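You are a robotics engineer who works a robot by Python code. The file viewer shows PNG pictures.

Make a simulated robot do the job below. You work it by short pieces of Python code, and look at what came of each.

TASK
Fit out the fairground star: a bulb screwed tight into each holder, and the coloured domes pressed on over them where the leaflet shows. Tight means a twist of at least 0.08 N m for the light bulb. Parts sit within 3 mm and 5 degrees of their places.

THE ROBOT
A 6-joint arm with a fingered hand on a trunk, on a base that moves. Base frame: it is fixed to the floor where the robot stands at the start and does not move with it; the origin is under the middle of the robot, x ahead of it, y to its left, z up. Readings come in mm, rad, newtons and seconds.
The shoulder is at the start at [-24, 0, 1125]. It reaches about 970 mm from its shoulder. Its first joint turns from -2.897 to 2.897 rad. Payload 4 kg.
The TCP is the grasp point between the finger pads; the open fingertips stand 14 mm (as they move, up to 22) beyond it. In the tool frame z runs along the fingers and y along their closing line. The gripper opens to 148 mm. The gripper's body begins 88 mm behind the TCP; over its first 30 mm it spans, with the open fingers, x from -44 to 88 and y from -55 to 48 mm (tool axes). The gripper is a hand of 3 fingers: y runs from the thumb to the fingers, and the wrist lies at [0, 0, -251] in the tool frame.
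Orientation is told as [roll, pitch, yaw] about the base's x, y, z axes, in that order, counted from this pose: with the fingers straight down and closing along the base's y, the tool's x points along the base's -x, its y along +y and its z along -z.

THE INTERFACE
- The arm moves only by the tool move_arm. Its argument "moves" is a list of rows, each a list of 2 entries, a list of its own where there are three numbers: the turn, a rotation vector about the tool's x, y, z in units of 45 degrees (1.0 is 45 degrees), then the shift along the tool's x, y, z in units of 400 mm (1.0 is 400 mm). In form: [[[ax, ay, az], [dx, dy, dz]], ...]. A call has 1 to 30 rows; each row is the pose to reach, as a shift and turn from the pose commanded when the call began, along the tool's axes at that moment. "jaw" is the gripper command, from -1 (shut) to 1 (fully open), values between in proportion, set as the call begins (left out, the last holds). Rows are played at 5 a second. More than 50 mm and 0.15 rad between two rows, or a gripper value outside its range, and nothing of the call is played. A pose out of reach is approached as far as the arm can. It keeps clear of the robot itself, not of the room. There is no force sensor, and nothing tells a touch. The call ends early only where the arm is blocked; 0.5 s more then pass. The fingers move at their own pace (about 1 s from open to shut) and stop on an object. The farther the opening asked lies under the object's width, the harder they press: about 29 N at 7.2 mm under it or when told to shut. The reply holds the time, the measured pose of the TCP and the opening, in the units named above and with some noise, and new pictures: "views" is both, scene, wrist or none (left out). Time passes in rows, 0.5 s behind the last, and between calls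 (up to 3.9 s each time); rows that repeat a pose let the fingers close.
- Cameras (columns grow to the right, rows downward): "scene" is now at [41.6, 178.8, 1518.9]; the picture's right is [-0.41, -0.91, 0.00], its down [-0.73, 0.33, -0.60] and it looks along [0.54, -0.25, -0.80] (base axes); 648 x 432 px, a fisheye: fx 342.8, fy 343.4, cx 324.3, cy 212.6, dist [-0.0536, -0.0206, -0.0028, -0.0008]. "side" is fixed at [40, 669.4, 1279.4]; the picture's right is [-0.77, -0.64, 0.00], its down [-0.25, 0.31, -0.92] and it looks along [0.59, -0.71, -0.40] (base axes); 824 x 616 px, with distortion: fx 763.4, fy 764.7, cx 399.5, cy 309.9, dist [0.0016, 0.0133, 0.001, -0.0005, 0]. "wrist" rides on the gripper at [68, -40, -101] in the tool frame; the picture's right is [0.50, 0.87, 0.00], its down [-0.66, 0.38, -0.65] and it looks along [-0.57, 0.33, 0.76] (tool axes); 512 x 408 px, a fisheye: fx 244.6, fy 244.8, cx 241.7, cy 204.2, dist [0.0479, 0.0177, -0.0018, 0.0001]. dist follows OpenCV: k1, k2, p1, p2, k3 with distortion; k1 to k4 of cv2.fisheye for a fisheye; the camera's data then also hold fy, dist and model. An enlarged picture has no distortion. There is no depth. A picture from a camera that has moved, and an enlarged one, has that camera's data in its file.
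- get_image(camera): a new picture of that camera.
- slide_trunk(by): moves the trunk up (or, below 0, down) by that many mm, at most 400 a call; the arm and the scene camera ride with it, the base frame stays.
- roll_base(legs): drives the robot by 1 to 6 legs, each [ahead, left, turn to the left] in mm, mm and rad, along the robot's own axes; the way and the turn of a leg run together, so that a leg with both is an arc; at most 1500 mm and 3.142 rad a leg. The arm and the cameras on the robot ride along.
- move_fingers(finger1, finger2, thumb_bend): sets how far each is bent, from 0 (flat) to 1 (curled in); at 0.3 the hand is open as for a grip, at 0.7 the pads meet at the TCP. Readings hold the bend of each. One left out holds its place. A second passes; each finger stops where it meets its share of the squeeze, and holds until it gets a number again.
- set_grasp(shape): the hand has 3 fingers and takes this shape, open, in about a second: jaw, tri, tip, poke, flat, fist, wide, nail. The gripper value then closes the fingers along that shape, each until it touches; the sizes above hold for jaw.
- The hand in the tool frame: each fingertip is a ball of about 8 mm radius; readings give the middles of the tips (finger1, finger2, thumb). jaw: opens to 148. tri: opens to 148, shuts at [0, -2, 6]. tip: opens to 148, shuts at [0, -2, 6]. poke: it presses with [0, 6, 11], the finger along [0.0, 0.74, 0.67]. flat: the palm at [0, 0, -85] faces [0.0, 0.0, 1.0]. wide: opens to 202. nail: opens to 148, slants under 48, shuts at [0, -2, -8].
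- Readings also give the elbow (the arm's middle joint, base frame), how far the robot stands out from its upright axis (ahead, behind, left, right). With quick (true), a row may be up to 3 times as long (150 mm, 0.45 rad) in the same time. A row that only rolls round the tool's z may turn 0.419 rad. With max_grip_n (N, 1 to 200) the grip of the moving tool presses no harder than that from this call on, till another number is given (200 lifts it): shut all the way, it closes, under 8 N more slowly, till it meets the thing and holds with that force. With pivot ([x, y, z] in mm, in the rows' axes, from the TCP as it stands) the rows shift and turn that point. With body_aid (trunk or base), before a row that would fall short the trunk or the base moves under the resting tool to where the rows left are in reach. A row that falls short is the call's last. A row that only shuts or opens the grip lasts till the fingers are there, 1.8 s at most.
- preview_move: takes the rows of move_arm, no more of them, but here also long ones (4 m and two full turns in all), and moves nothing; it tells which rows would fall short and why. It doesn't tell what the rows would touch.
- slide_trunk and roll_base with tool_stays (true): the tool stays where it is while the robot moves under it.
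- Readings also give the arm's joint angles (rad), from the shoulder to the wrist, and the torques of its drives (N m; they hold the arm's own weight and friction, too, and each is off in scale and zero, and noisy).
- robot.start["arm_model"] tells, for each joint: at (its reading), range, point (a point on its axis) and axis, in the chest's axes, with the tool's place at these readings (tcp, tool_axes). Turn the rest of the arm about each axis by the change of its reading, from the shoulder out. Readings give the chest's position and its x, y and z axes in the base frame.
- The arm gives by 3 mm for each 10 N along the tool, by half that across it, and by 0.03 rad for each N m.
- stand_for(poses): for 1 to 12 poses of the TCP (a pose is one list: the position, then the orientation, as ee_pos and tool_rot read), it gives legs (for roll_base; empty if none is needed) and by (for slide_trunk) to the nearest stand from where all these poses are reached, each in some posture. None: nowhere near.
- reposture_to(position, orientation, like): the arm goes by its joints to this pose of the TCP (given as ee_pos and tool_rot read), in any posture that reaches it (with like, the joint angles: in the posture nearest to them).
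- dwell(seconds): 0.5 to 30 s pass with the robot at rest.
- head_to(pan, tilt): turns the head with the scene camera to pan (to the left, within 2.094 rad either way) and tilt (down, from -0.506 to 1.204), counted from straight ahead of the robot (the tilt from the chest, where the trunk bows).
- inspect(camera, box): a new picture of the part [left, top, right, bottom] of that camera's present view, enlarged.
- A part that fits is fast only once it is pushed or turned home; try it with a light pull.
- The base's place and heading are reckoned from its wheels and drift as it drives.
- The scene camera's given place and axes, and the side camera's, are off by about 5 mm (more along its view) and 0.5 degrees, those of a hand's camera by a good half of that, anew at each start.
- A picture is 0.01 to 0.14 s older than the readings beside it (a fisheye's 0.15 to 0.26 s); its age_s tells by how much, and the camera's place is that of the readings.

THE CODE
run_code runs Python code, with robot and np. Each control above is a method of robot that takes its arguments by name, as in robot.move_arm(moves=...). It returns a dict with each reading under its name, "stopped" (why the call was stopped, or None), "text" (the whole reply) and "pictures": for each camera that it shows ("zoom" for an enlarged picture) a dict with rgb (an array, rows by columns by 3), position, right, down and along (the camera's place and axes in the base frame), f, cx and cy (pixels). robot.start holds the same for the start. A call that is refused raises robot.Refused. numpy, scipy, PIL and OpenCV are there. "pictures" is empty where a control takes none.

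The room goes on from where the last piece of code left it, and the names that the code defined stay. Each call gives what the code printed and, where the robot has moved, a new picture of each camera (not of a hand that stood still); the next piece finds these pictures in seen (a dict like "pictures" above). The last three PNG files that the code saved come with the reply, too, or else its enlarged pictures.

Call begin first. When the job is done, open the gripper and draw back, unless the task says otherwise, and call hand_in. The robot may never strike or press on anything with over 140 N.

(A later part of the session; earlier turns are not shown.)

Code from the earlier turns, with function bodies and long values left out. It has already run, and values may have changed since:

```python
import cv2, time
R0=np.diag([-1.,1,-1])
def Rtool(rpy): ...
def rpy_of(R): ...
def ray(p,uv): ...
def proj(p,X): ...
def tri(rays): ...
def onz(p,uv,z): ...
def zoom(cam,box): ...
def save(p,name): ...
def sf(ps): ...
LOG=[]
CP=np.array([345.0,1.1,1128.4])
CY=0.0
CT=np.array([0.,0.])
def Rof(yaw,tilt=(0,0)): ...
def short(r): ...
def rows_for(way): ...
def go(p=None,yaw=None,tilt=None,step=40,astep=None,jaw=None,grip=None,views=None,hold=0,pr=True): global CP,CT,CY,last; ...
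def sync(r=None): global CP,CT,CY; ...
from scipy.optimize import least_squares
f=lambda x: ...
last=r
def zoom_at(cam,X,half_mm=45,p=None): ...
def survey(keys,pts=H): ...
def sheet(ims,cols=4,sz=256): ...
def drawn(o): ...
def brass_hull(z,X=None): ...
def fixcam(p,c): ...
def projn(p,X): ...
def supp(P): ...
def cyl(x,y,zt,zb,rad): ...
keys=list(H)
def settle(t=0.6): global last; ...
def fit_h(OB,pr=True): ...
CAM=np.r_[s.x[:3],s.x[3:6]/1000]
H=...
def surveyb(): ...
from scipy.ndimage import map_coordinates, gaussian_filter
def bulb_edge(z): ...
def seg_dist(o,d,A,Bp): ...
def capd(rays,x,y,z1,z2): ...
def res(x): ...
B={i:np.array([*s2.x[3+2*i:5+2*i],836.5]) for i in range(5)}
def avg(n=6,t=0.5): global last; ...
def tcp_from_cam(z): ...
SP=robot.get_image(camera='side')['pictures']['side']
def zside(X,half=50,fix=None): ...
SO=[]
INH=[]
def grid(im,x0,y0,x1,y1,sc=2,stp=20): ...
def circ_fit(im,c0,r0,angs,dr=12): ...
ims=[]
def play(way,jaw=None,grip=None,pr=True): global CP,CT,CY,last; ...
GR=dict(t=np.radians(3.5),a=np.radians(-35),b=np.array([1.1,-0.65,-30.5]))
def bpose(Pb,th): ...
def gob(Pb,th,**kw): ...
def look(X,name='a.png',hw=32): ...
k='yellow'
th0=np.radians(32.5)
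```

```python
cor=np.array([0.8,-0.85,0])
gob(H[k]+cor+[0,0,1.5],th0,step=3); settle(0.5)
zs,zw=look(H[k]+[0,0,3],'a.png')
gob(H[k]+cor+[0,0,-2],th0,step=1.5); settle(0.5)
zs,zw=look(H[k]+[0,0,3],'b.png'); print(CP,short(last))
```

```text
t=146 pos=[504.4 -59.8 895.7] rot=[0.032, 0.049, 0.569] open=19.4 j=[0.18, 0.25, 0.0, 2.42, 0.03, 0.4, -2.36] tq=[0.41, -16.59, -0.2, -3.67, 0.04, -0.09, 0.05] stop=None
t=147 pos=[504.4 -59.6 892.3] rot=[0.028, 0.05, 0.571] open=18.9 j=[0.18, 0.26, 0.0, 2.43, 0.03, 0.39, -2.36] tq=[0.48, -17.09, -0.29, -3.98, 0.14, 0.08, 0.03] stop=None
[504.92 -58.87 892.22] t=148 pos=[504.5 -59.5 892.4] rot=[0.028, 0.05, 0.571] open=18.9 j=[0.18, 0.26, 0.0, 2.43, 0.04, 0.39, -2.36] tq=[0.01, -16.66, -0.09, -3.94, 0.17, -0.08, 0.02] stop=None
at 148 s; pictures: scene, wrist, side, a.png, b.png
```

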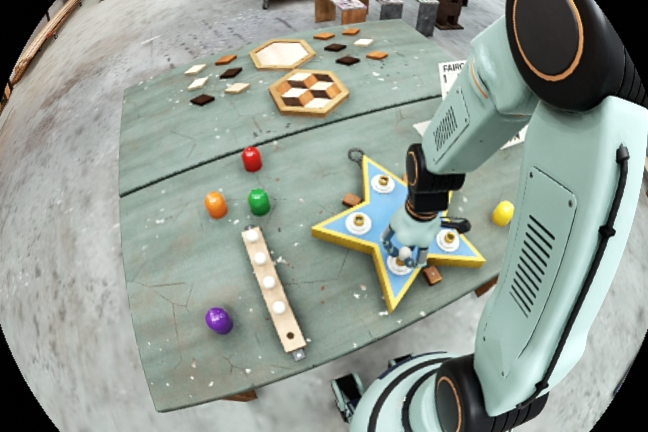

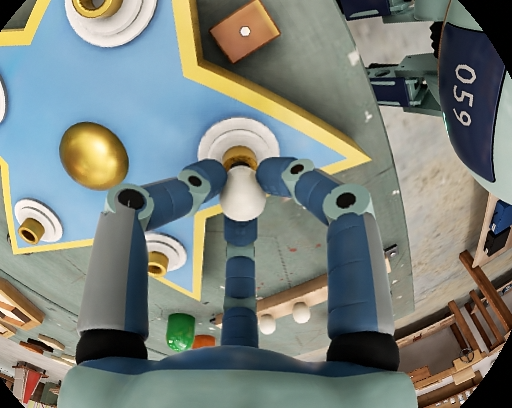

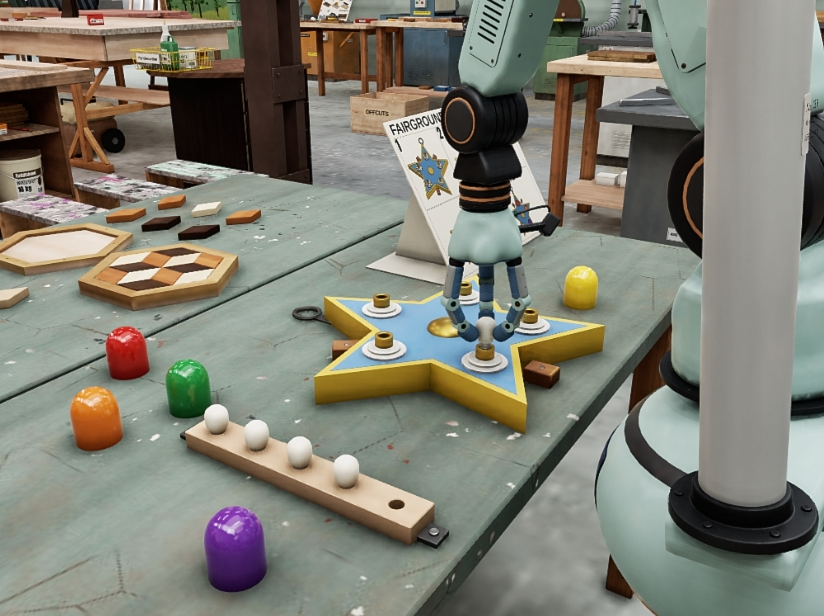

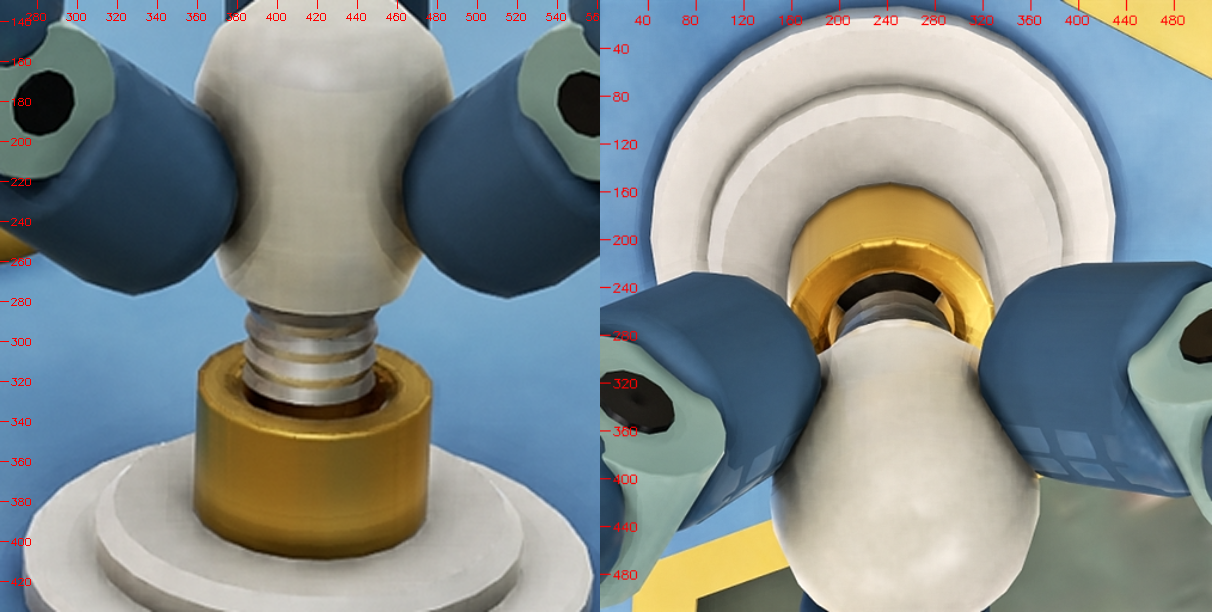

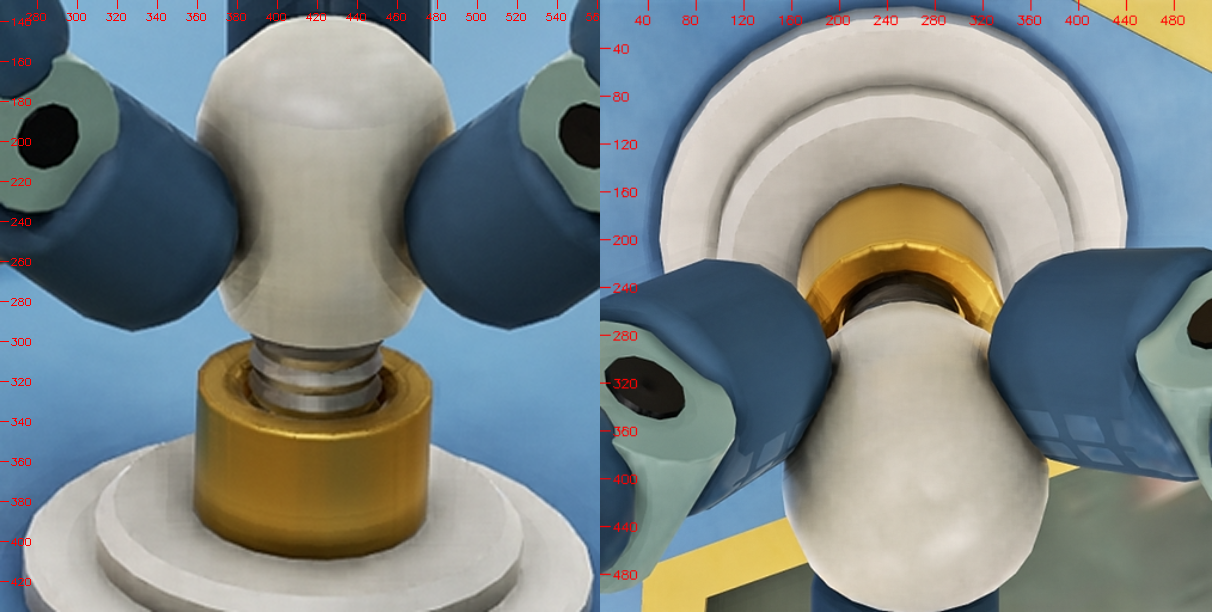

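```python
def strip(k):
    z=zside(H[k]+[0,0,12]-[-4,3,7],half=50); return z
def bulb_top(z,k,h0):
    # circle fit on the upper outline; returns centre (px) and radius
    uv=proj(z,H[k]+[0,0,h0]-[-4,3,7])+[3,0]; sc=z['f']/np.linalg.norm(H[k]-z['position'])
    c,rad,P=circ_fit(z['rgb'],uv,13.25*sc,np.radians(np.linspace(-170,-10,40)),dr=16)
    return c,rad,sc
ims=[]
for d in [-2,-3.5,-5,-6]:
    gob(H[k]+cor+[0,0,d],th0,step=1.5,pr=False); settle(0.5); z=strip(k); c,rad,sc=bulb_top(z,k,30+d)
    print(d,c,round(rad,1),round(sc,2),CP[2],short(last)); ims.append(grid(z['rgb'],340,140,490,440,2))
save(np.hstack(ims),'a.png')
```

```text
-2 [420.83 238.74] 65.3 4.9 892.2208805938619 t=149 pos=[504.5 -59.5 892.4] rot=[0.028, 0.05, 0.571] open=18.8 j=[0.18, 0.26, 0.0, 2.43, 0.04, 0.39, -2.36] tq=[-0.18, -16.7, -0.08, -4.17, 0.13, -0.07, 0.08] stop=None
-3.5 [420.7  238.55] 65.2 4.9 890.7208805938619 t=150 pos=[504.5 -59.6 892. ] rot=[0.028, 0.05, 0.571] open=19.4 j=[0.18, 0.26, 0.0, 2.43, 0.04, 0.38, -2.36] tq=[0.23, -15.57, -0.09, -3.31, 0.09, -0.01, 0.01] stop=None
-5 [420.84 238.69] 65.3 4.9 889.2208805938619 t=151 pos=[504.8 -58.6 890.8] rot=[0.028, 0.048, 0.571] open=19.6 j=[0.18, 0.26, 0.0, 2.43, 0.04, 0.38, -2.36] tq=[-0.05, -13.84, -0.19, -3.08, 0.08, -0.25, 0.04] stop=None
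-6 [420.86 238.64] 65.2 4.9 888.2208805938619 t=152 pos=[504.9 -58.3 890.5] rot=[0.028, 0.049, 0.567] open=19.7 j=[0.18, 0.26, 0.0, 2.43, 0.04, 0.38, -2.35] tq=[-0.88, -12.96, -0.15, -3.14, 0.26, -0.4, 0.04] stop=None
at 152 s; pictures: scene, wrist, side, a.png
```

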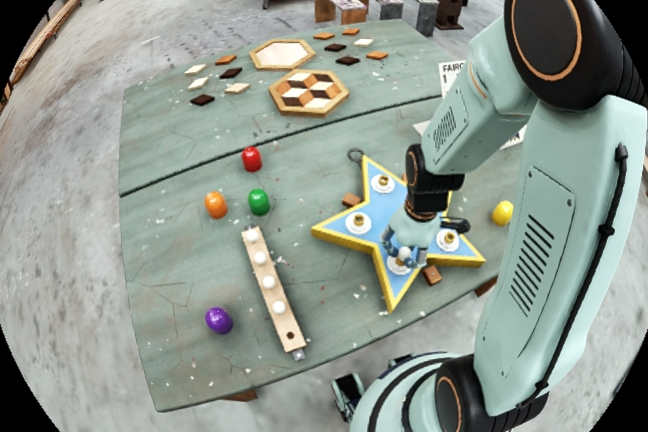

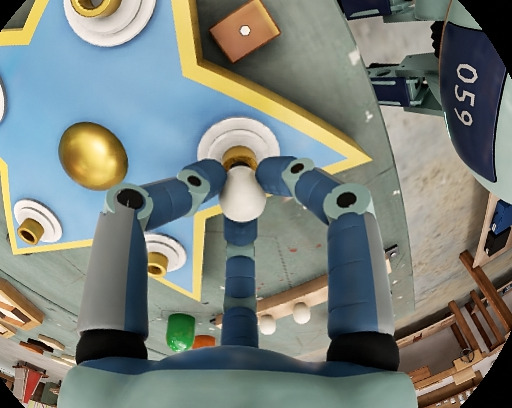

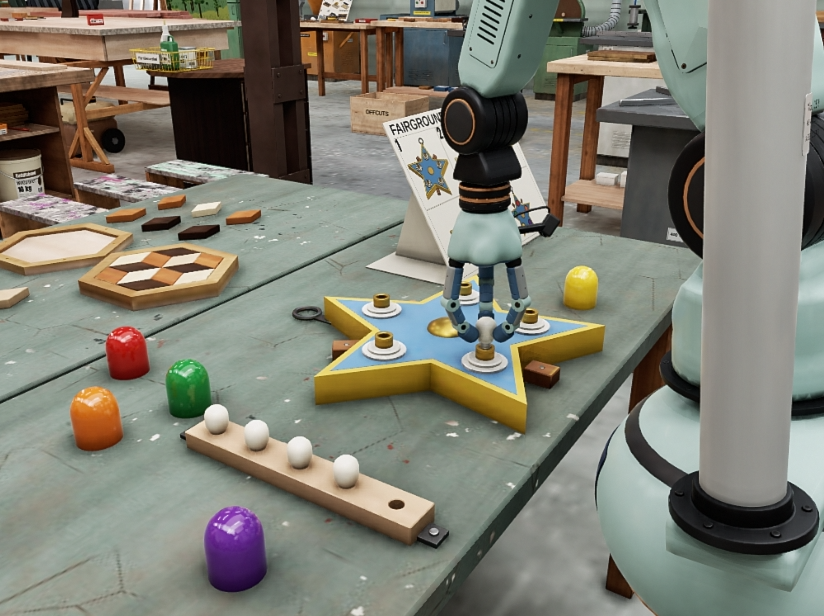

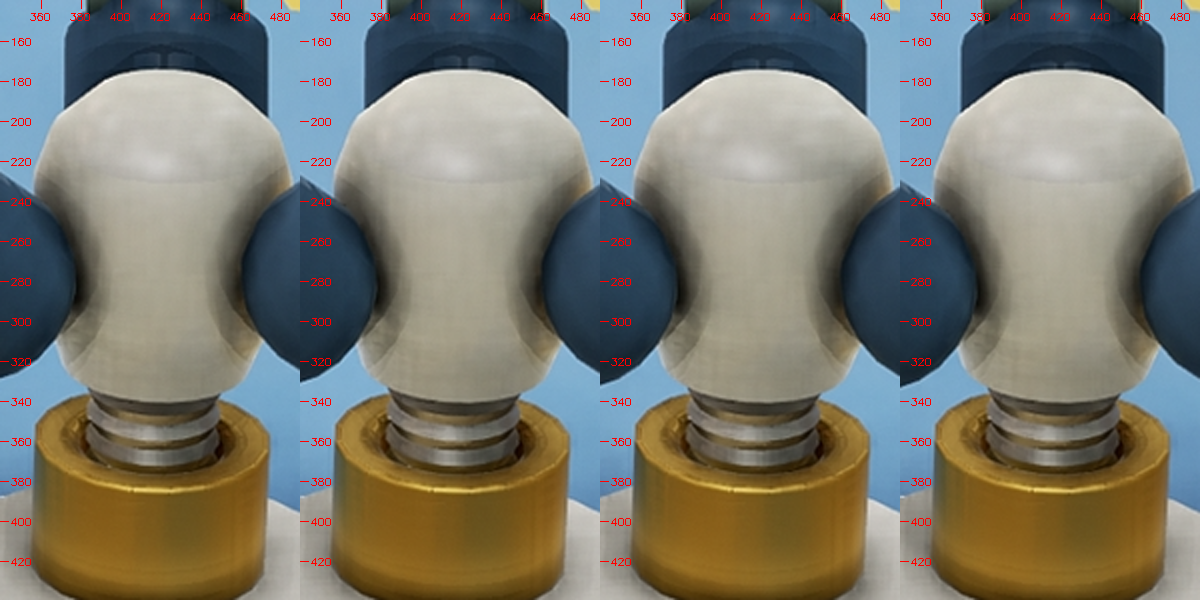

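```python
PITCH=2.82
def screw(k,cor,d,th_from,th_to,astep=0.14,**kw):
    n=int(np.ceil(abs(th_to-th_from)/astep)); way=[]
    for i in range(1,n+1):
        th=th_from+(th_to-th_from)*i/n; dd=d+(th-th_from)/(2*np.pi)*PITCH
        way.append(bpose(H[k]+cor+[0,0,dd],th))
    play(way,pr=False,**kw); return dd
d=-3.8; th=th0
gob(H[k]+cor+[0,0,d],th,pr=False)
ims=[]
for i in range(4):
    d=screw(k,cor,d,th,th-np.radians(60)); th-=np.radians(60); r0=last; settle(0.5)
    z=strip(k); c,rad,sc=bulb_top(z,k,27.5-0.4*i)
    print(round(d,2),c,round(rad,1),CP,short(last),r0['joint torques'][-1]); ims.append(grid(z['rgb'],340,140,490,440,2))
save(np.hstack(ims),'a.png')
```

```text
-4.27 [421.11 236.62] 64.1 [504.52 -59.32 889.95] t=154 pos=[502.  -58.6 891.4] rot=[0.032, 0.049, -0.477] open=20.9 j=[0.23, 0.26, 0.0, 2.44, 0.2, 0.36, -1.52] tq=[0.19, -14.79, 0.14, -4.38, 0.14, -0.63, 0.06] stop=None 0.09
-4.74 [420.69 242.84] 65.1 [503.93 -59.2  889.48] t=157 pos=[502.3 -58.2 891.2] rot=[0.029, 0.047, -1.525] open=20.8 j=[0.24, 0.24, 0.0, 2.49, 0.31, 0.29, -0.58] tq=[1.6, -15.51, -0.21, -5.59, 0.01, -1.69, 0.04] stop=None 0.05
-5.21 [421.28 232.25] 61.2 [503.75 -58.63 889.01] t=159 pos=[502.  -57.  890.4] rot=[0.035, 0.05, -2.571] open=20.8 j=[0.2, 0.22, 0.0, 2.52, 0.17, 0.21, 0.64] tq=[1.63, -15.12, -0.02, -4.67, -0.08, -1.0, 0.07] stop=None 0.12
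-5.68 [420.46 248.53] 66.4 [504.15 -58.18 888.54] t=162 pos=[503.9 -57.3 889. ] rot=[0.037, 0.049, 2.667] open=21.1 j=[0.15, 0.23, 0.0, 2.5, -0.13, 0.24, 2.02] tq=[1.36, -14.38, 0.03, -3.86, -0.15, -0.47, 0.09] stop=None 0.1
at 162 s; pictures: scene, wrist, side, a.png
```

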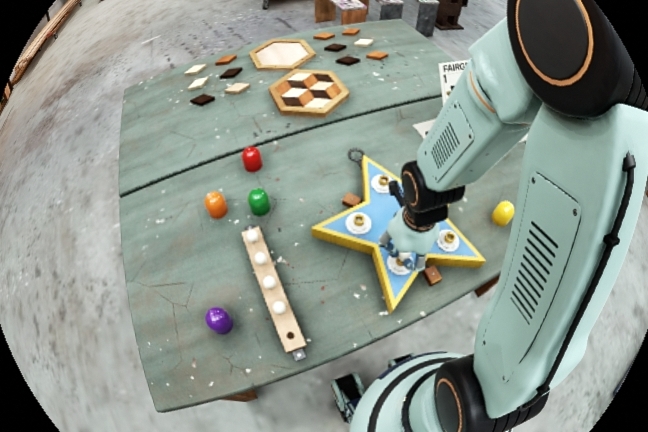

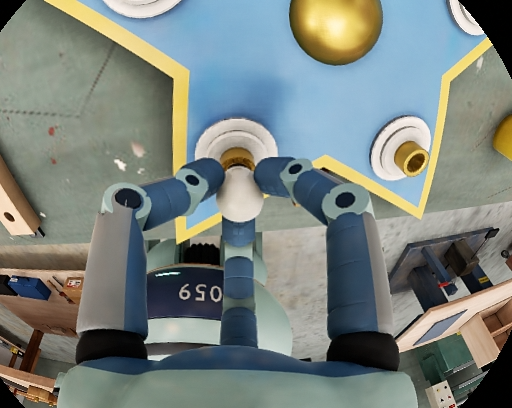

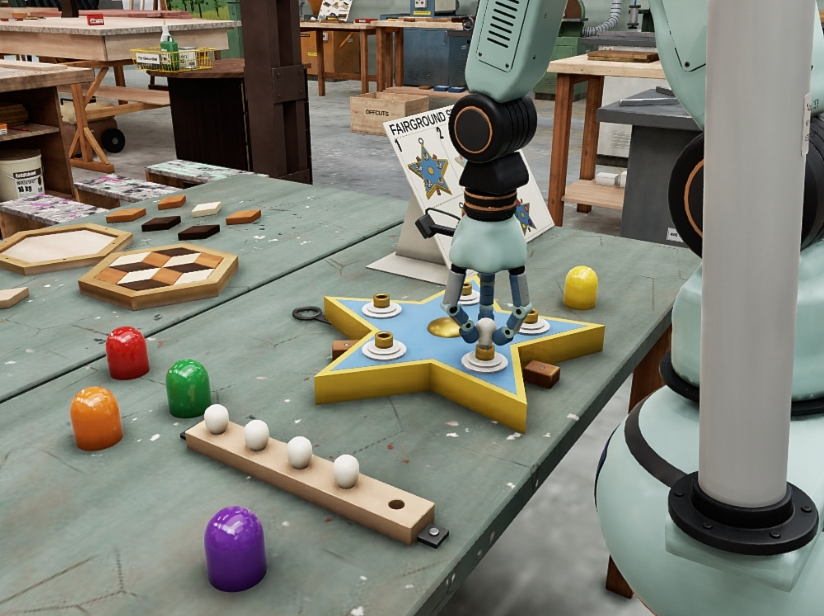

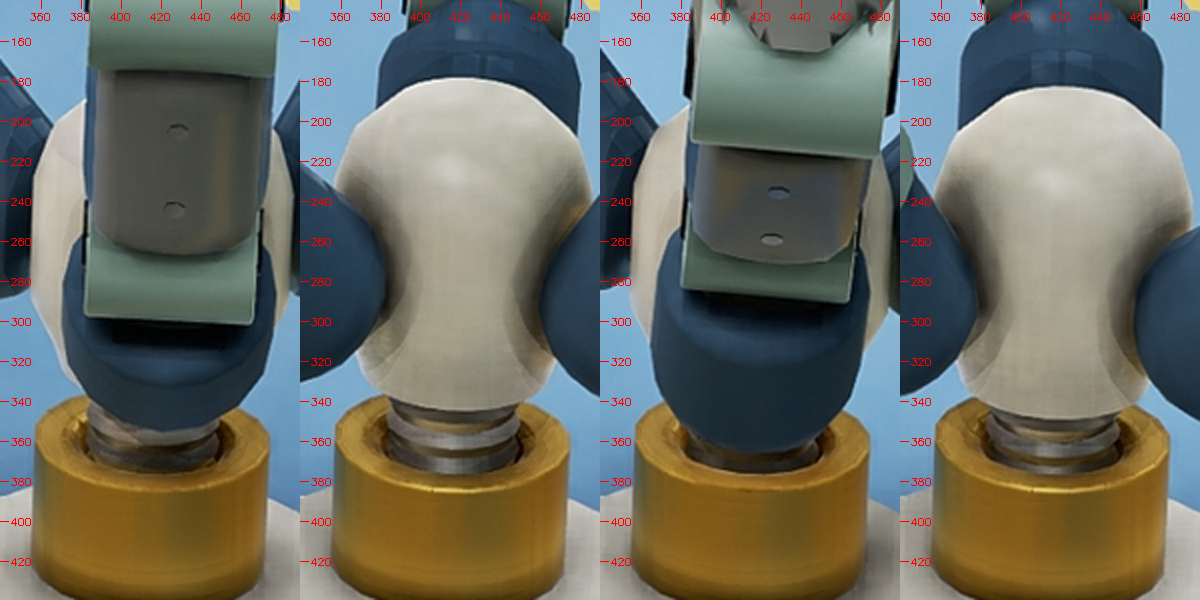

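```python
def release(): return go(jaw=-0.38,hold=2,pr=False)
def j7(r=None): return (r or last)['joint angles'][-1]
def rewind(k,z,j7t=-2.75):
    release()
    go([H[k][0],H[k][1],z],tilt=(0,0),step=5,pr=False)
    go(yaw=CY+(j7()-j7t),pr=False)
def turn(k,da,pitch=PITCH,astep=0.14):
    n=int(np.ceil(abs(da)/astep)); p0=CP.copy(); y0=CY
    play([(p0+[0,0,-da*i/n/(2*np.pi)*pitch],y0-da*i/n,CT) for i in range(1,n+1)],pr=False)
def tq7(n=4):
    a=avg(n); return a['joint torques'].mean(0)
rewind(k,890.5); print(short(last)); base=tq7(6); print('free',base)
z=strip(k); print(bulb_top(z,k,26)); ims=[grid(z['rgb'],340,140,490,440,2)]
go(jaw=-1,grip=6,hold=7); print(last['fingertips'],tq7())
for i in range(8):
    turn(k,0.69); t0=last['joint torques'][-1]; t=tq7(3)
    print(i,round(CY,2),j7(),CP,np.array(last['ee_pos']),last['opening'],t0,t)
    if t[-1]>0.17: break
release(); settle(); z=strip(k); print(bulb_top(z,k,23.5)); ims.append(grid(z['rgb'],340,140,490,440,2))
save(np.hstack(ims),'a.png')
```

```text
t=167 pos=[503.  -57.3 890.2] rot=[0.0, 0.002, 0.938] open=46.1 j=[0.19, 0.24, 0.0, 2.47, 0.08, 0.3, -2.78] tq=[0.74, -14.98, -0.21, -3.8, 0.09, -0.09, 0.06] stop=None
free [  0.18 -15.58  -0.14  -3.64   0.06  -0.1    0.05]
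(array([420.37, 247.52]), np.float64(65.53719947855964), np.float64(4.896022728066129))
t=173 pos=[503.3 -57.5 890. ] rot=[0.002, 0.001, 0.932] open=21.0 j=[0.19, 0.24, 0.0, 2.47, 0.08, 0.3, -2.77] tq=[-0.02, -15.31, -0.06, -2.84, 0.07, 0.39, 0.05] stop=None
[[16.1, 10.1, 4.5], [-16.6, 8.1, 5.7], [-0.4, -17.8, 5.5]] [  0.07 -15.43  -0.04  -2.98   0.07   0.26   0.07]
0 0.24 -2.08 [503.53 -57.9  890.19] [502.9 -57.6 889.7] 21.0 0.07 [  0.13 -15.46  -0.14  -3.64   0.06  -0.15   0.04]
1 -0.45 -1.391 [503.53 -57.9  889.88] [503.5 -57.9 890. ] 20.9 0.06 [  0.4  -15.97  -0.06  -3.86   0.07  -0.22   0.05]
2 -1.14 -0.686 [503.53 -57.9  889.57] [503.4 -57.6 889.9] 21.0 0.01 [  0.28 -16.63  -0.15  -4.3    0.06  -0.3    0.05]
3 -1.83 -0.024 [503.53 -57.9  889.26] [503.6 -56.6 889.7] 21.4 0.05 [  0.23 -15.83  -0.08  -3.79   0.07  -0.26   0.04]
4 -2.52 0.693 [503.53 -57.9  888.95] [503.8 -56.4 889.3] 21.4 0.04 [  0.43 -15.6   -0.08  -3.4    0.05  -0.04   0.06]
5 -3.21 1.368 [503.53 -57.9  888.64] [504.  -56.5 889.1] 21.5 0.11 [  0.19 -15.72  -0.    -3.48   0.07  -0.08   0.04]
6 -3.9 2.044 [503.53 -57.9  888.33] [502.  -56.7 888.1] 21.4 0.11 [  0.16 -15.64  -0.18  -3.37   0.07   0.05   0.06]
7 -4.59 2.731 [503.53 -57.9  888.02] [502.1 -56.9 887.6] 21.8 0.06 [  0.18 -15.49  -0.07  -3.14   0.08   0.09   0.08]
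(array([427.94, 259.57]), np.float64(72.92780416464709), np.float64(4.896022728066129))
at 200 s; pictures: scene, wrist, side, a.png
```

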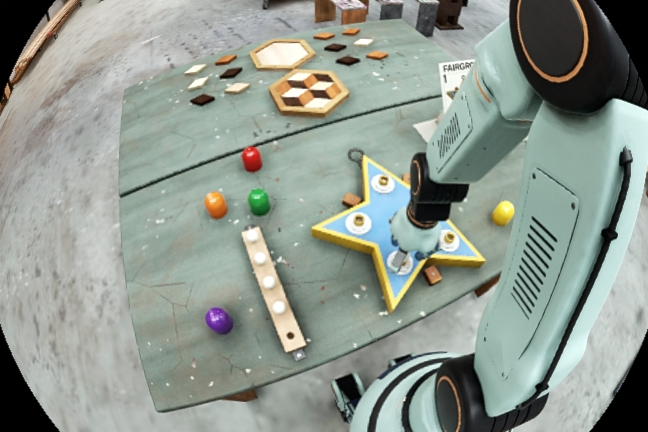

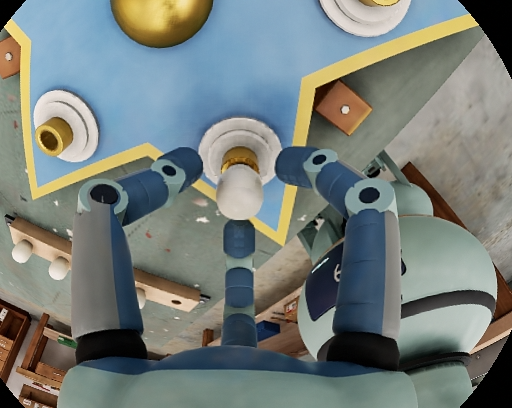

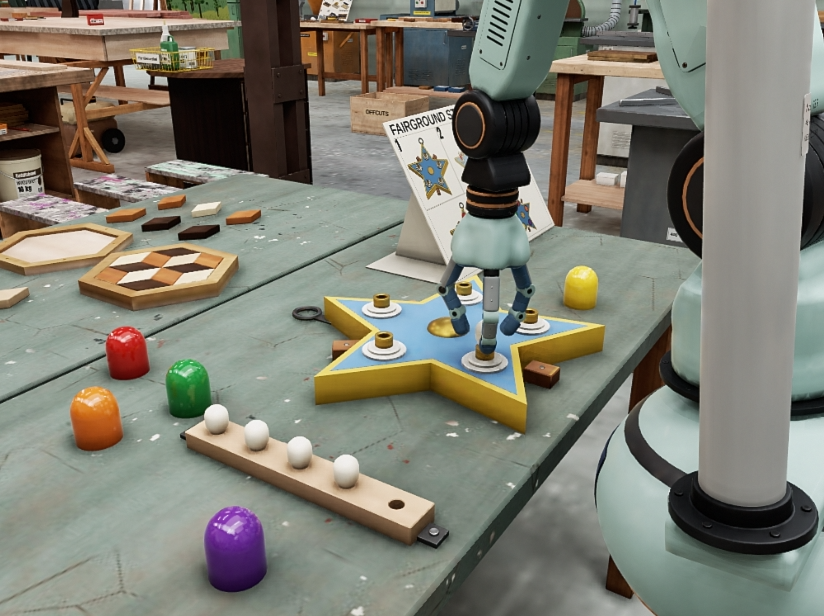

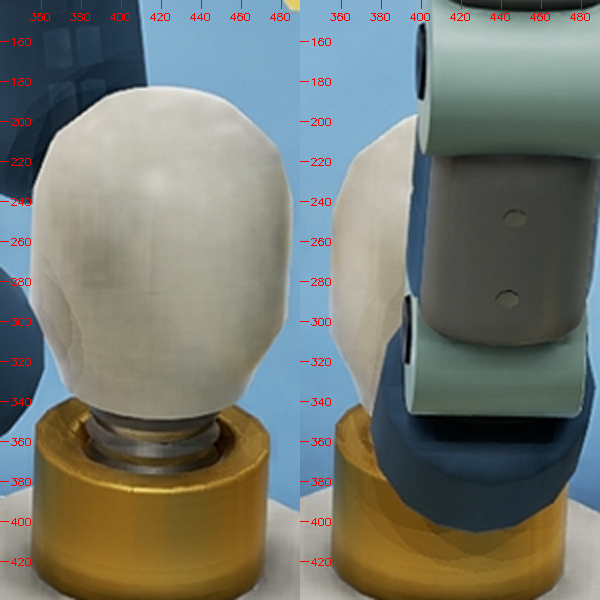

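```python
rewind(k,888.0); settle()
z=strip(k); print(bulb_top(z,k,23.5)); ims=[grid(z['rgb'],340,140,490,440,2)]
go(jaw=-1,grip=6,hold=7,pr=False); print(last['fingertips'],tq7())
for i in range(8):
    turn(k,0.69); t0=last['joint torques'][-1]; t=tq7(3)
    print(i,round(CY,2),j7(),CP,np.array(last['ee_pos']),last['opening'],t0,t)
    if t[-1]>0.15: break
z=strip(k); ims.append(grid(z['rgb'],340,140,490,440,2))
save(np.hstack(ims),'a.png')
```

```text
(array([420.05, 258.82]), np.float64(65.66218785995049), np.float64(4.896022728066129))
[[16.8, 9.7, 4.6], [-17.0, 9.0, 5.2], [-0.1, -17.7, 6.0]] [ -0.07 -15.41  -0.08  -2.75   0.08   0.36   0.02]
0 0.2 -2.039 [503.53 -57.9  887.69] [504.4 -57.4 888.2] 21.0 0.05 [  0.1  -15.49  -0.12  -3.47   0.09  -0.07   0.05]
1 -0.49 -1.335 [503.53 -57.9  887.38] [502.1 -57.9 887.7] 21.1 0.04 [  0.09 -15.72  -0.17  -3.66   0.11  -0.13   0.05]
2 -1.18 -0.67 [503.53 -57.9  887.07] [502.4 -57.8 887.3] 21.8 0.04 [  0.35 -16.18  -0.14  -4.19   0.06  -0.44   0.04]
3 -1.87 0.024 [503.53 -57.9  886.76] [502.6 -57.9 887.4] 21.7 0.04 [  0.28 -15.75  -0.16  -3.66   0.07  -0.2    0.06]
4 -2.56 0.714 [503.53 -57.9  886.45] [502.6 -57.6 887.1] 21.7 0.02 [  0.3  -15.82  -0.07  -3.73   0.04  -0.26   0.05]
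5 -3.25 1.395 [503.53 -57.9  886.14] [502.6 -58.  885.5] 22.8 0.03 [  0.77 -16.21  -0.12  -3.63  -0.01  -0.15   0.06]
6 -3.94 2.072 [503.53 -57.9  885.83] [503.  -58.3 885.4] 20.9 0.08 [  1.12 -15.75  -0.1   -3.13  -0.08   0.05   0.04]
7 -4.63 2.784 [503.53 -57.9  885.52] [503.6 -57.3 886.8] 21.0 0.04 [  0.5  -15.33  -0.05  -2.79   0.     0.09   0.06]
at 233 s; pictures: scene, wrist, side, a.png
```

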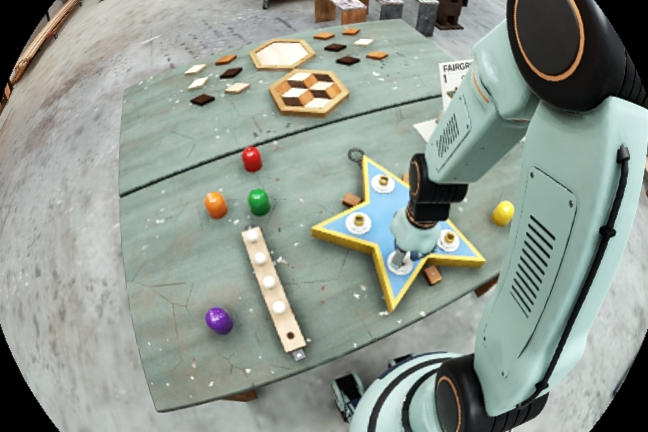

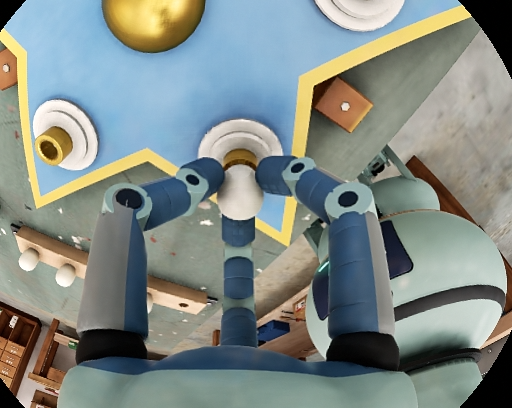

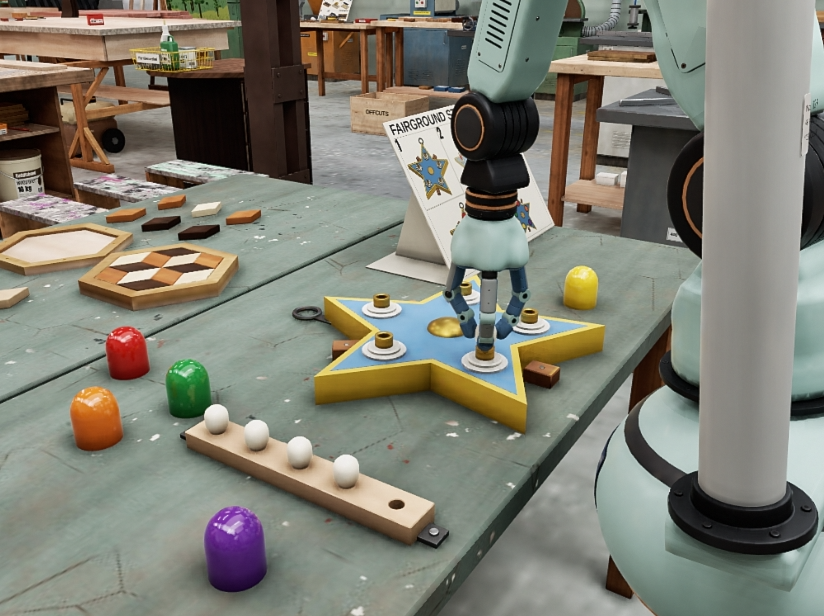

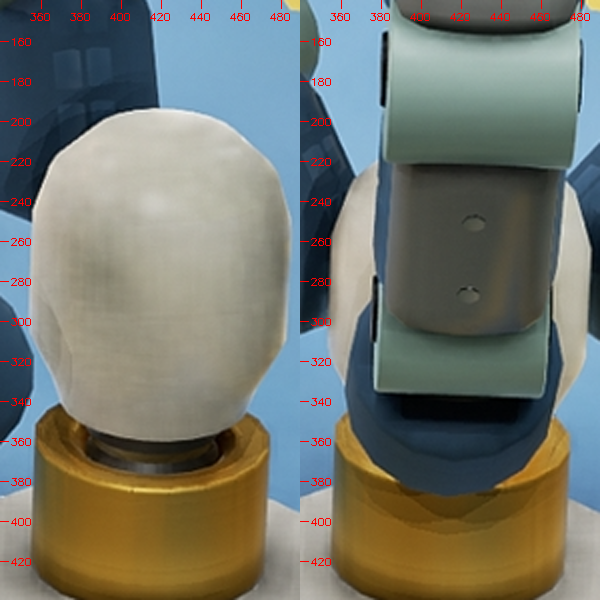

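```python
rewind(k,885.5); settle()
z=strip(k); print(bulb_top(z,k,21)); ims=[grid(z['rgb'],340,140,490,440,2)]
go(jaw=-1,grip=6,hold=7,pr=False); print(last['fingertips'],tq7())
for i in range(13):
    turn(k,0.42); t0=last['joint torques'][-1]; t=tq7(3)
    print(i,round(CY,2),j7(),CP,np.array(last['ee_pos']),last['opening'],t0,t)
    if t[-1]>0.13: break
z=strip(k); ims.append(grid(z['rgb'],340,140,490,440,2))
save(np.hstack(ims),'a.png')
```

```text
(array([419.43, 269.12]), np.float64(65.11212707295917), np.float64(4.896022728066129))
[[15.5, 8.7, 7.0], [-16.7, 10.5, 5.3], [-0.3, -16.5, 6.7]] [ -0.16 -15.45  -0.15  -3.15   0.13   0.09   0.06]
0 0.49 -2.321 [503.53 -57.9  885.31] [503.2 -58.7 886.1] 18.7 0.08 [  0.12 -15.88  -0.13  -3.5    0.08  -0.1    0.05]
1 0.07 -1.929 [503.53 -57.9  885.12] [502.9 -58.8 885.9] 18.7 0.07 [  0.16 -15.89  -0.15  -3.64   0.09  -0.15   0.05]
2 -0.35 -1.499 [503.53 -57.9  884.93] [502.6 -57.  885.5] 17.4 0.06 [  0.2  -16.09  -0.23  -4.38   0.11  -0.59   0.06]
3 -0.77 -1.068 [503.53 -57.9  884.75] [502.3 -56.8 885.5] 17.7 0.07 [  0.23 -15.9   -0.13  -3.81   0.07  -0.35   0.07]
4 -1.19 -0.649 [503.53 -57.9  884.56] [502.7 -56.4 885.2] 17.7 0.04 [  0.17 -16.6   -0.11  -5.15   0.11  -1.03   0.07]
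5 -1.61 -0.236 [503.53 -57.9  884.37] [503.3 -56.7 885.2] 17.6 0.07 [  0.45 -16.57  -0.08  -5.25   0.07  -0.99   0.07]
6 -2.03 0.178 [503.53 -57.9  884.18] [503.2 -57.2 885.2] 17.5 0.03 [  0.56 -16.24  -0.2   -4.33   0.    -0.55   0.08]
7 -2.45 0.593 [503.53 -57.9  883.99] [503.5 -57.7 884.9] 17.8 0.08 [  1.47 -16.45  -0.24  -4.73  -0.08  -0.81   0.1 ]
8 -2.87 1.023 [503.53 -57.9  883.8 ] [503.5 -57.2 884.8] 17.9 0.17 [  2.05 -16.21  -0.19  -4.11  -0.11  -0.54   0.18]
at 266 s; pictures: scene, wrist, side, a.png
```

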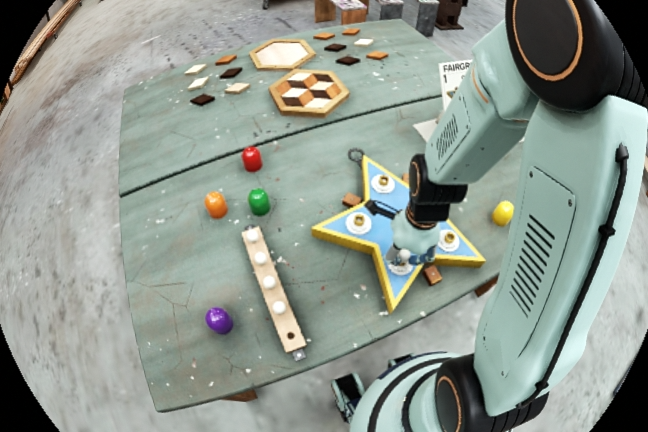

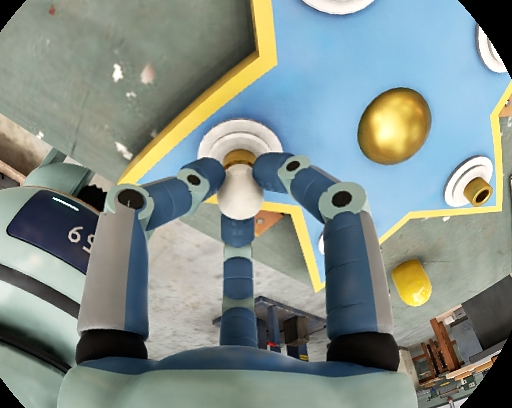

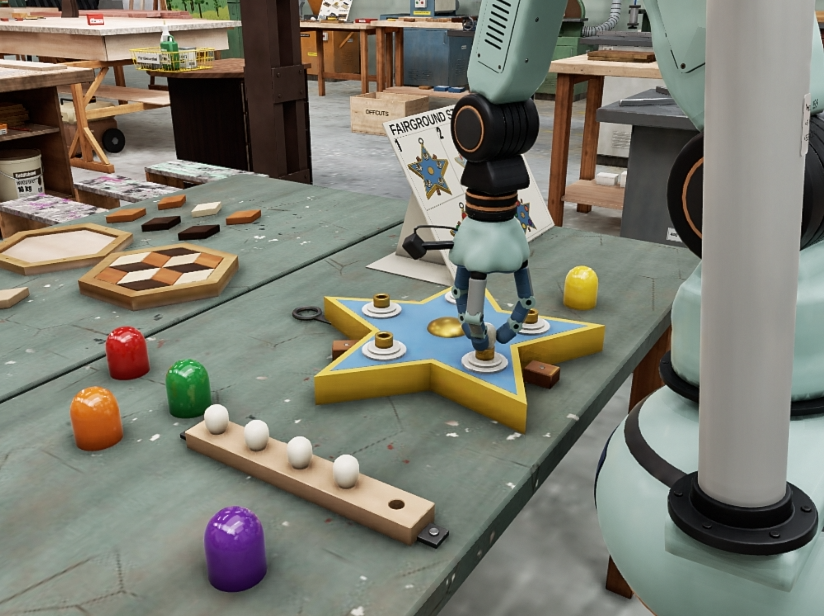

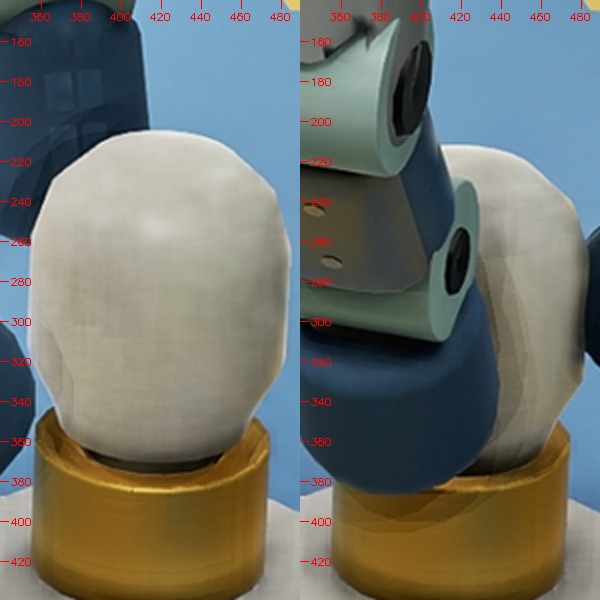

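```python
print(tq7(8))
for i in range(4):
    turn(k,0.06,pitch=0); t0=last['joint torques'][-1]; t=tq7(8)
    print(i,round(CY,2),j7(),CP,np.array(last['ee_pos']),last['opening'],t0,np.round(t,3).tolist(),last['fingertips'])
    if t[-1]>0.24: break
```

```text
[  2.07 -16.11  -0.14  -3.9   -0.12  -0.45   0.17]
0 -2.93 1.077 [503.53 -57.9  883.8 ] [503.6 -57.  884.8] 18.6 0.12 [1.874, -16.406, -0.132, -4.648, -0.056, -0.881, 0.184] [[16.0, 9.4, 7.4], [-16.8, 9.1, 5.4], [-1.0, -17.1, 6.0]]
1 -2.99 1.134 [503.53 -57.9  883.8 ] [503.7 -57.  884.8] 18.3 0.19 [1.851, -16.606, -0.105, -5.012, -0.054, -1.056, 0.187] [[16.0, 9.4, 7.4], [-15.9, 8.9, 5.0], [-1.0, -17.1, 6.0]]
2 -3.05 1.196 [503.53 -57.9  883.8 ] [503.2 -56.9 884.4] 17.5 0.19 [2.052, -16.375, -0.122, -4.459, -0.074, -0.739, 0.179] [[15.3, 10.0, 6.3], [-17.2, 9.6, 4.4], [0.2, -17.8, 6.9]]
3 -3.11 1.246 [503.53 -57.9  883.8 ] [503.2 -56.5 884.3] 17.4 0.15 [2.011, -15.758, -0.1, -3.62, -0.095, -0.375, 0.19] [[15.3, 7.8, 7.1], [-16.9, 8.8, 5.8], [0.2, -17.8, 6.9]]
at 288 s; pictures: scene, wrist, side
```

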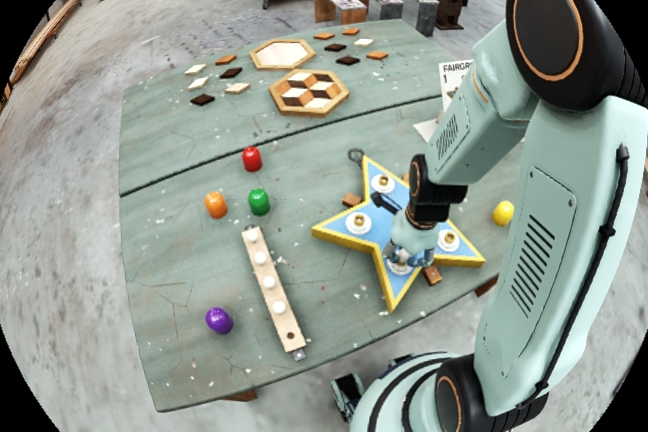

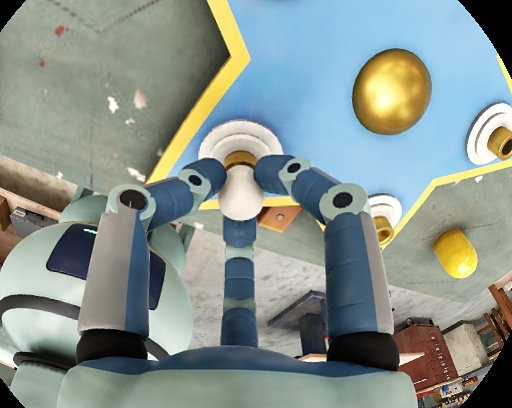

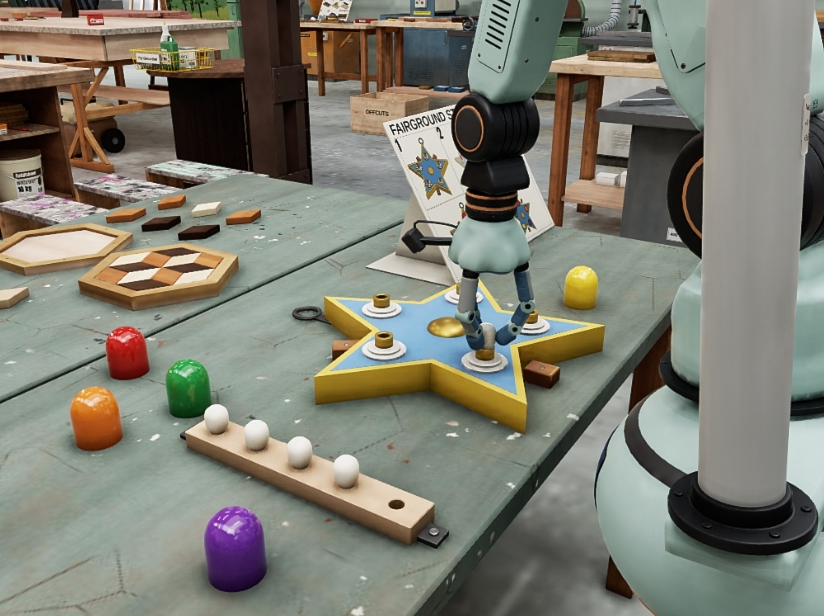

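```python
go(jaw=-1,grip=7.5,hold=3,pr=False)
for i in range(4):
    turn(k,0.07,pitch=0); t0=last['joint torques'][-1]; t=tq7(8)
    print(i,round(CY,2),j7(),np.array(last['ee_pos']),last['opening'],t0,np.round(t,3).tolist())
    if t[-1]>0.25: break
release(); print('free',np.round(tq7(8),3).tolist())
go(CP+[0,0,50],step=15); settle()
z=strip(k); print(bulb_top(z,k,19.5)); save(z,'a.png')
```

```text
0 -3.18 1.356 [504.2 -55.5 884.5] 18.0 0.01 [2.069, -15.912, -0.151, -3.576, -0.095, -0.299, 0.202]
1 -3.25 1.419 [504.2 -55.8 884.5] 18.1 0.25 [2.65, -15.833, -0.143, -3.386, -0.165, -0.215, 0.21]
2 -3.32 1.485 [504.1 -55.9 884.6] 17.3 0.22 [2.785, -15.906, -0.135, -3.555, -0.134, -0.305, 0.249]
3 -3.39 1.548 [504.  -55.8 884.6] 17.9 0.28 [3.212, -15.934, -0.156, -3.612, -0.199, -0.421, 0.241]
free [0.215, -15.694, -0.131, -3.418, 0.06, -0.109, 0.055]
t=315 pos=[502.  -58.3 933.9] rot=[0.004, 0.005, 2.899] open=45.4 j=[0.19, 0.11, 0.0, 2.46, 0.05, 0.44, 1.58] tq=[-0.37, -13.15, 0.14, -4.77, -0.02, -0.04, 0.09] stop=None
(array([419.31, 277.38]), np.float64(65.64825170284922), np.float64(4.896022728066129))
at 315 s; pictures: scene, wrist, side, a.png
```

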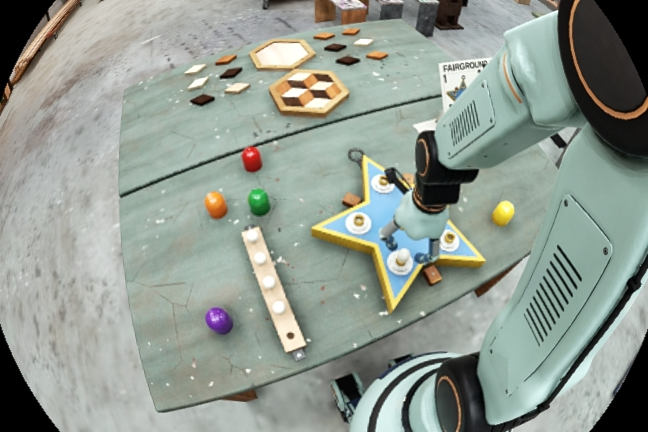

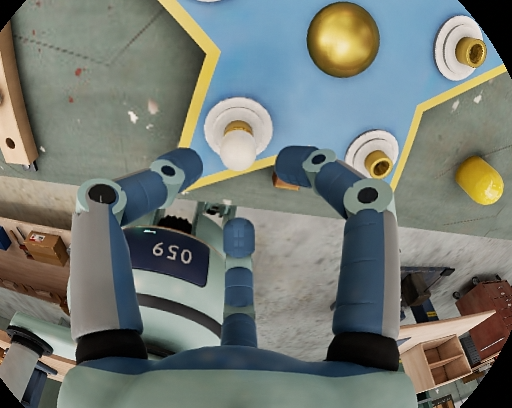

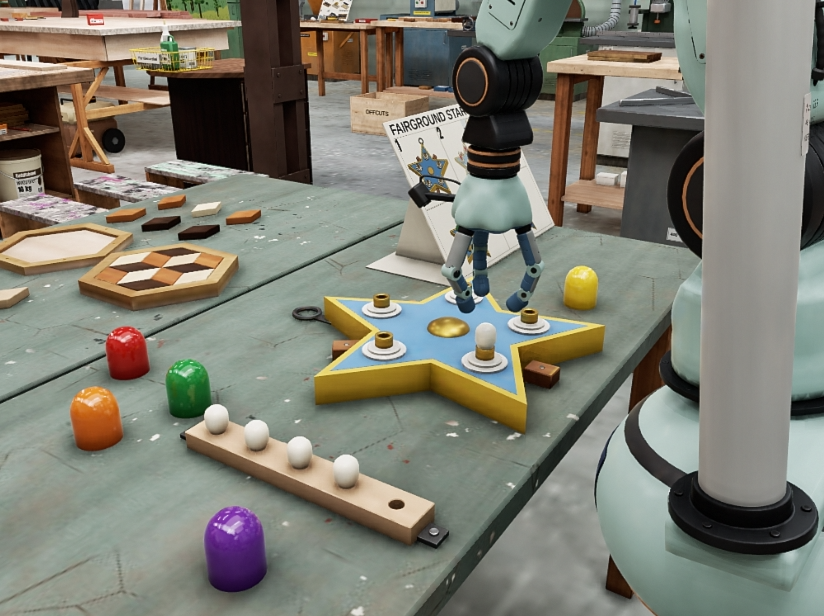

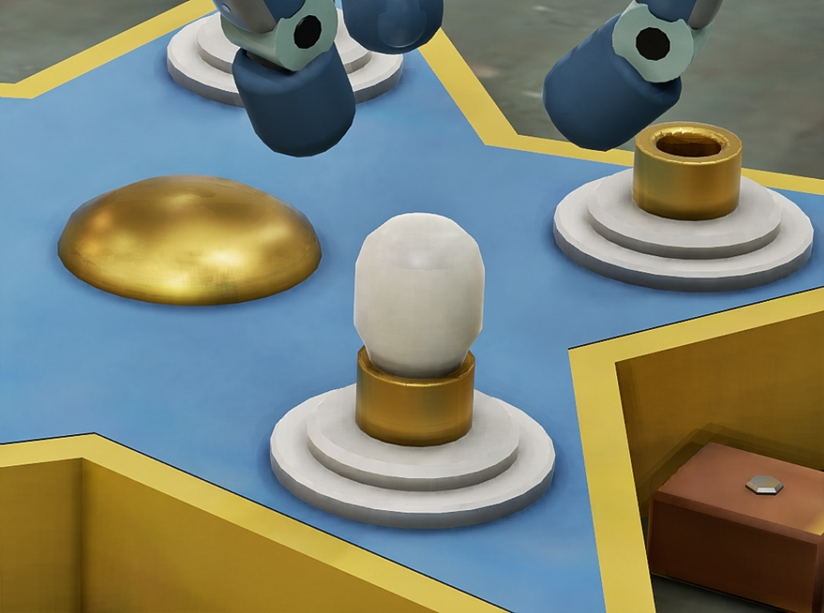

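```python
SEAT={'yellow':0.19}
def pick_bulb(i,yaw=np.radians(-84)):
    go([CP[0],CP[1],max(CP[2],940)],tilt=(0,0),pr=False)
    go([B[i][0],B[i][1],940],yaw=yaw,jaw=-0.38,pr=False)
    tgt=np.array([B[i][0],B[i][1],842.5])-Rof(yaw)@[0,0.8,0]
    go(tgt+[0,0,30],pr=False); go(tgt,step=12,pr=False); settle()
    w=robot.get_image(camera='wrist')['pictures']['wrist']
    z=zoom_at('wrist',CP+[0,0,-8],half_mm=40,p=w)
    # bulb position in the tool frame from the hand camera
    q=fixcam(z,CAM); P=bulb_edge(z); rays=[ray(q,uv) for uv in P]
    p0,R=tcp_from_cam(z)
    s=least_squares(lambda x:np.r_[capd(rays,x[0],x[1],840.7,832.4)-13.19],B[i][:2],loss='cauchy',f_scale=0.4)
    off=np.r_[s.x,p0[2]]-p0; e=off-Rof(yaw)@[0,0.8,0]
    print('bulb rel. TCP',off,'error',e,'ee',np.array(last['ee_pos'])-CP)
    if np.linalg.norm(e)>0.5 and np.linalg.norm(e)<3: go(CP+e*[0.8,0.8,0],pr=False); settle()
    go(jaw=-1,grip=7,hold=7,pr=False); print(last['opening'],last['fingertips'])
    go(CP+[0,0,24],step=6,pr=False); go(CP+[0,0,64],step=25,pr=False)
    print(last['opening'])
def inhand():
    global GR
    go([560,120,930],pr=False); INH=[]; ims=[]
    for y in np.radians([-90,-210,30])+np.radians(13.4):
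        go(yaw=y,pr=False); settle(0.8)
        z=zside(CP-[-4,3,18],half=50); im=z['rgb']
        c,rad,P=circ_fit(im,(412,263),74,np.radians(np.linspace(-175,-5,40)),dr=22)
        g=gaussian_filter(im.astype(float),(1,1,0)); E=[]; by=int(c[1]+148); bx=int(c[0]+5)
        rowsg=np.array([np.linalg.norm(np.gradient(g[yy],axis=0),axis=1) for yy in range(by-14,by+3)])
        rowsg=np.maximum.reduce([np.roll(rowsg,sft,1)*(1-0.1*abs(sft)) for sft in (-2,-1,0,1,2)]).mean(0)
        xs=np.arange(bx-25,bx+25); sc_=rowsg[xs-36]+rowsg[xs+37]; b=xs[np.argmax(sc_)]+0.5
        INH.append((y,c[0],b,c[1])); d=im.copy()
        for p in P: cv2.circle(d,tuple(int(round(v)) for v in p),1,(255,0,0),-1)
        d[by-14:by+3,int(b-36.5)]=d[by-14:by+3,int(b+36.5)]=(255,0,0)
        ims.append(grid(d,315,175,515,450))
    A=np.array(INH); M=np.c_[np.cos(A[:,0]+np.radians(136.6)),-np.sin(A[:,0]+np.radians(136.6)),np.ones(3)]
    v=np.linalg.solve(M,A[:,2]-A[:,1]); t=np.hypot(v[0],v[1])/156; a=np.arctan2(v[1],v[0])
    vb=np.linalg.solve(M,A[:,2])/5.58
    GR=dict(t=t,a=a,b=np.array([23*t*np.cos(a),23*t*np.sin(a)+0.3,-30.5-(A[:,3].mean()-264)/5.0]))
    print(A,'mean diff',v[2],'tilt',np.degrees(t),'dir',np.degrees(a),'base offset',vb[:2],GR['b'])
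    save(np.hstack(ims),'b.png')
pick_bulb(3); inhand()
```

```text
bulb rel. TCP [0.03 0.2  0.  ] error [-0.76  0.12  0.  ] ee [ 0.42 -0.38 -1.8 ]
23.0 [[17.5, 9.1, 6.1], [-14.7, 9.4, 5.7], [-0.7, -18.5, 5.4]]
23.6
[[ -1.34 417.68 424.5  258.78]
 [ -3.43 412.4  411.5  256.62]
 [  0.76 416.98 420.5  257.57]] mean diff 3.1464609776480374 tilt 1.642749208842949 dir -94.7295916267049 base offset [-0.3  -1.35] [ -0.05  -0.36 -29.23]
at 337 s; pictures: scene, wrist, side, b.png
```

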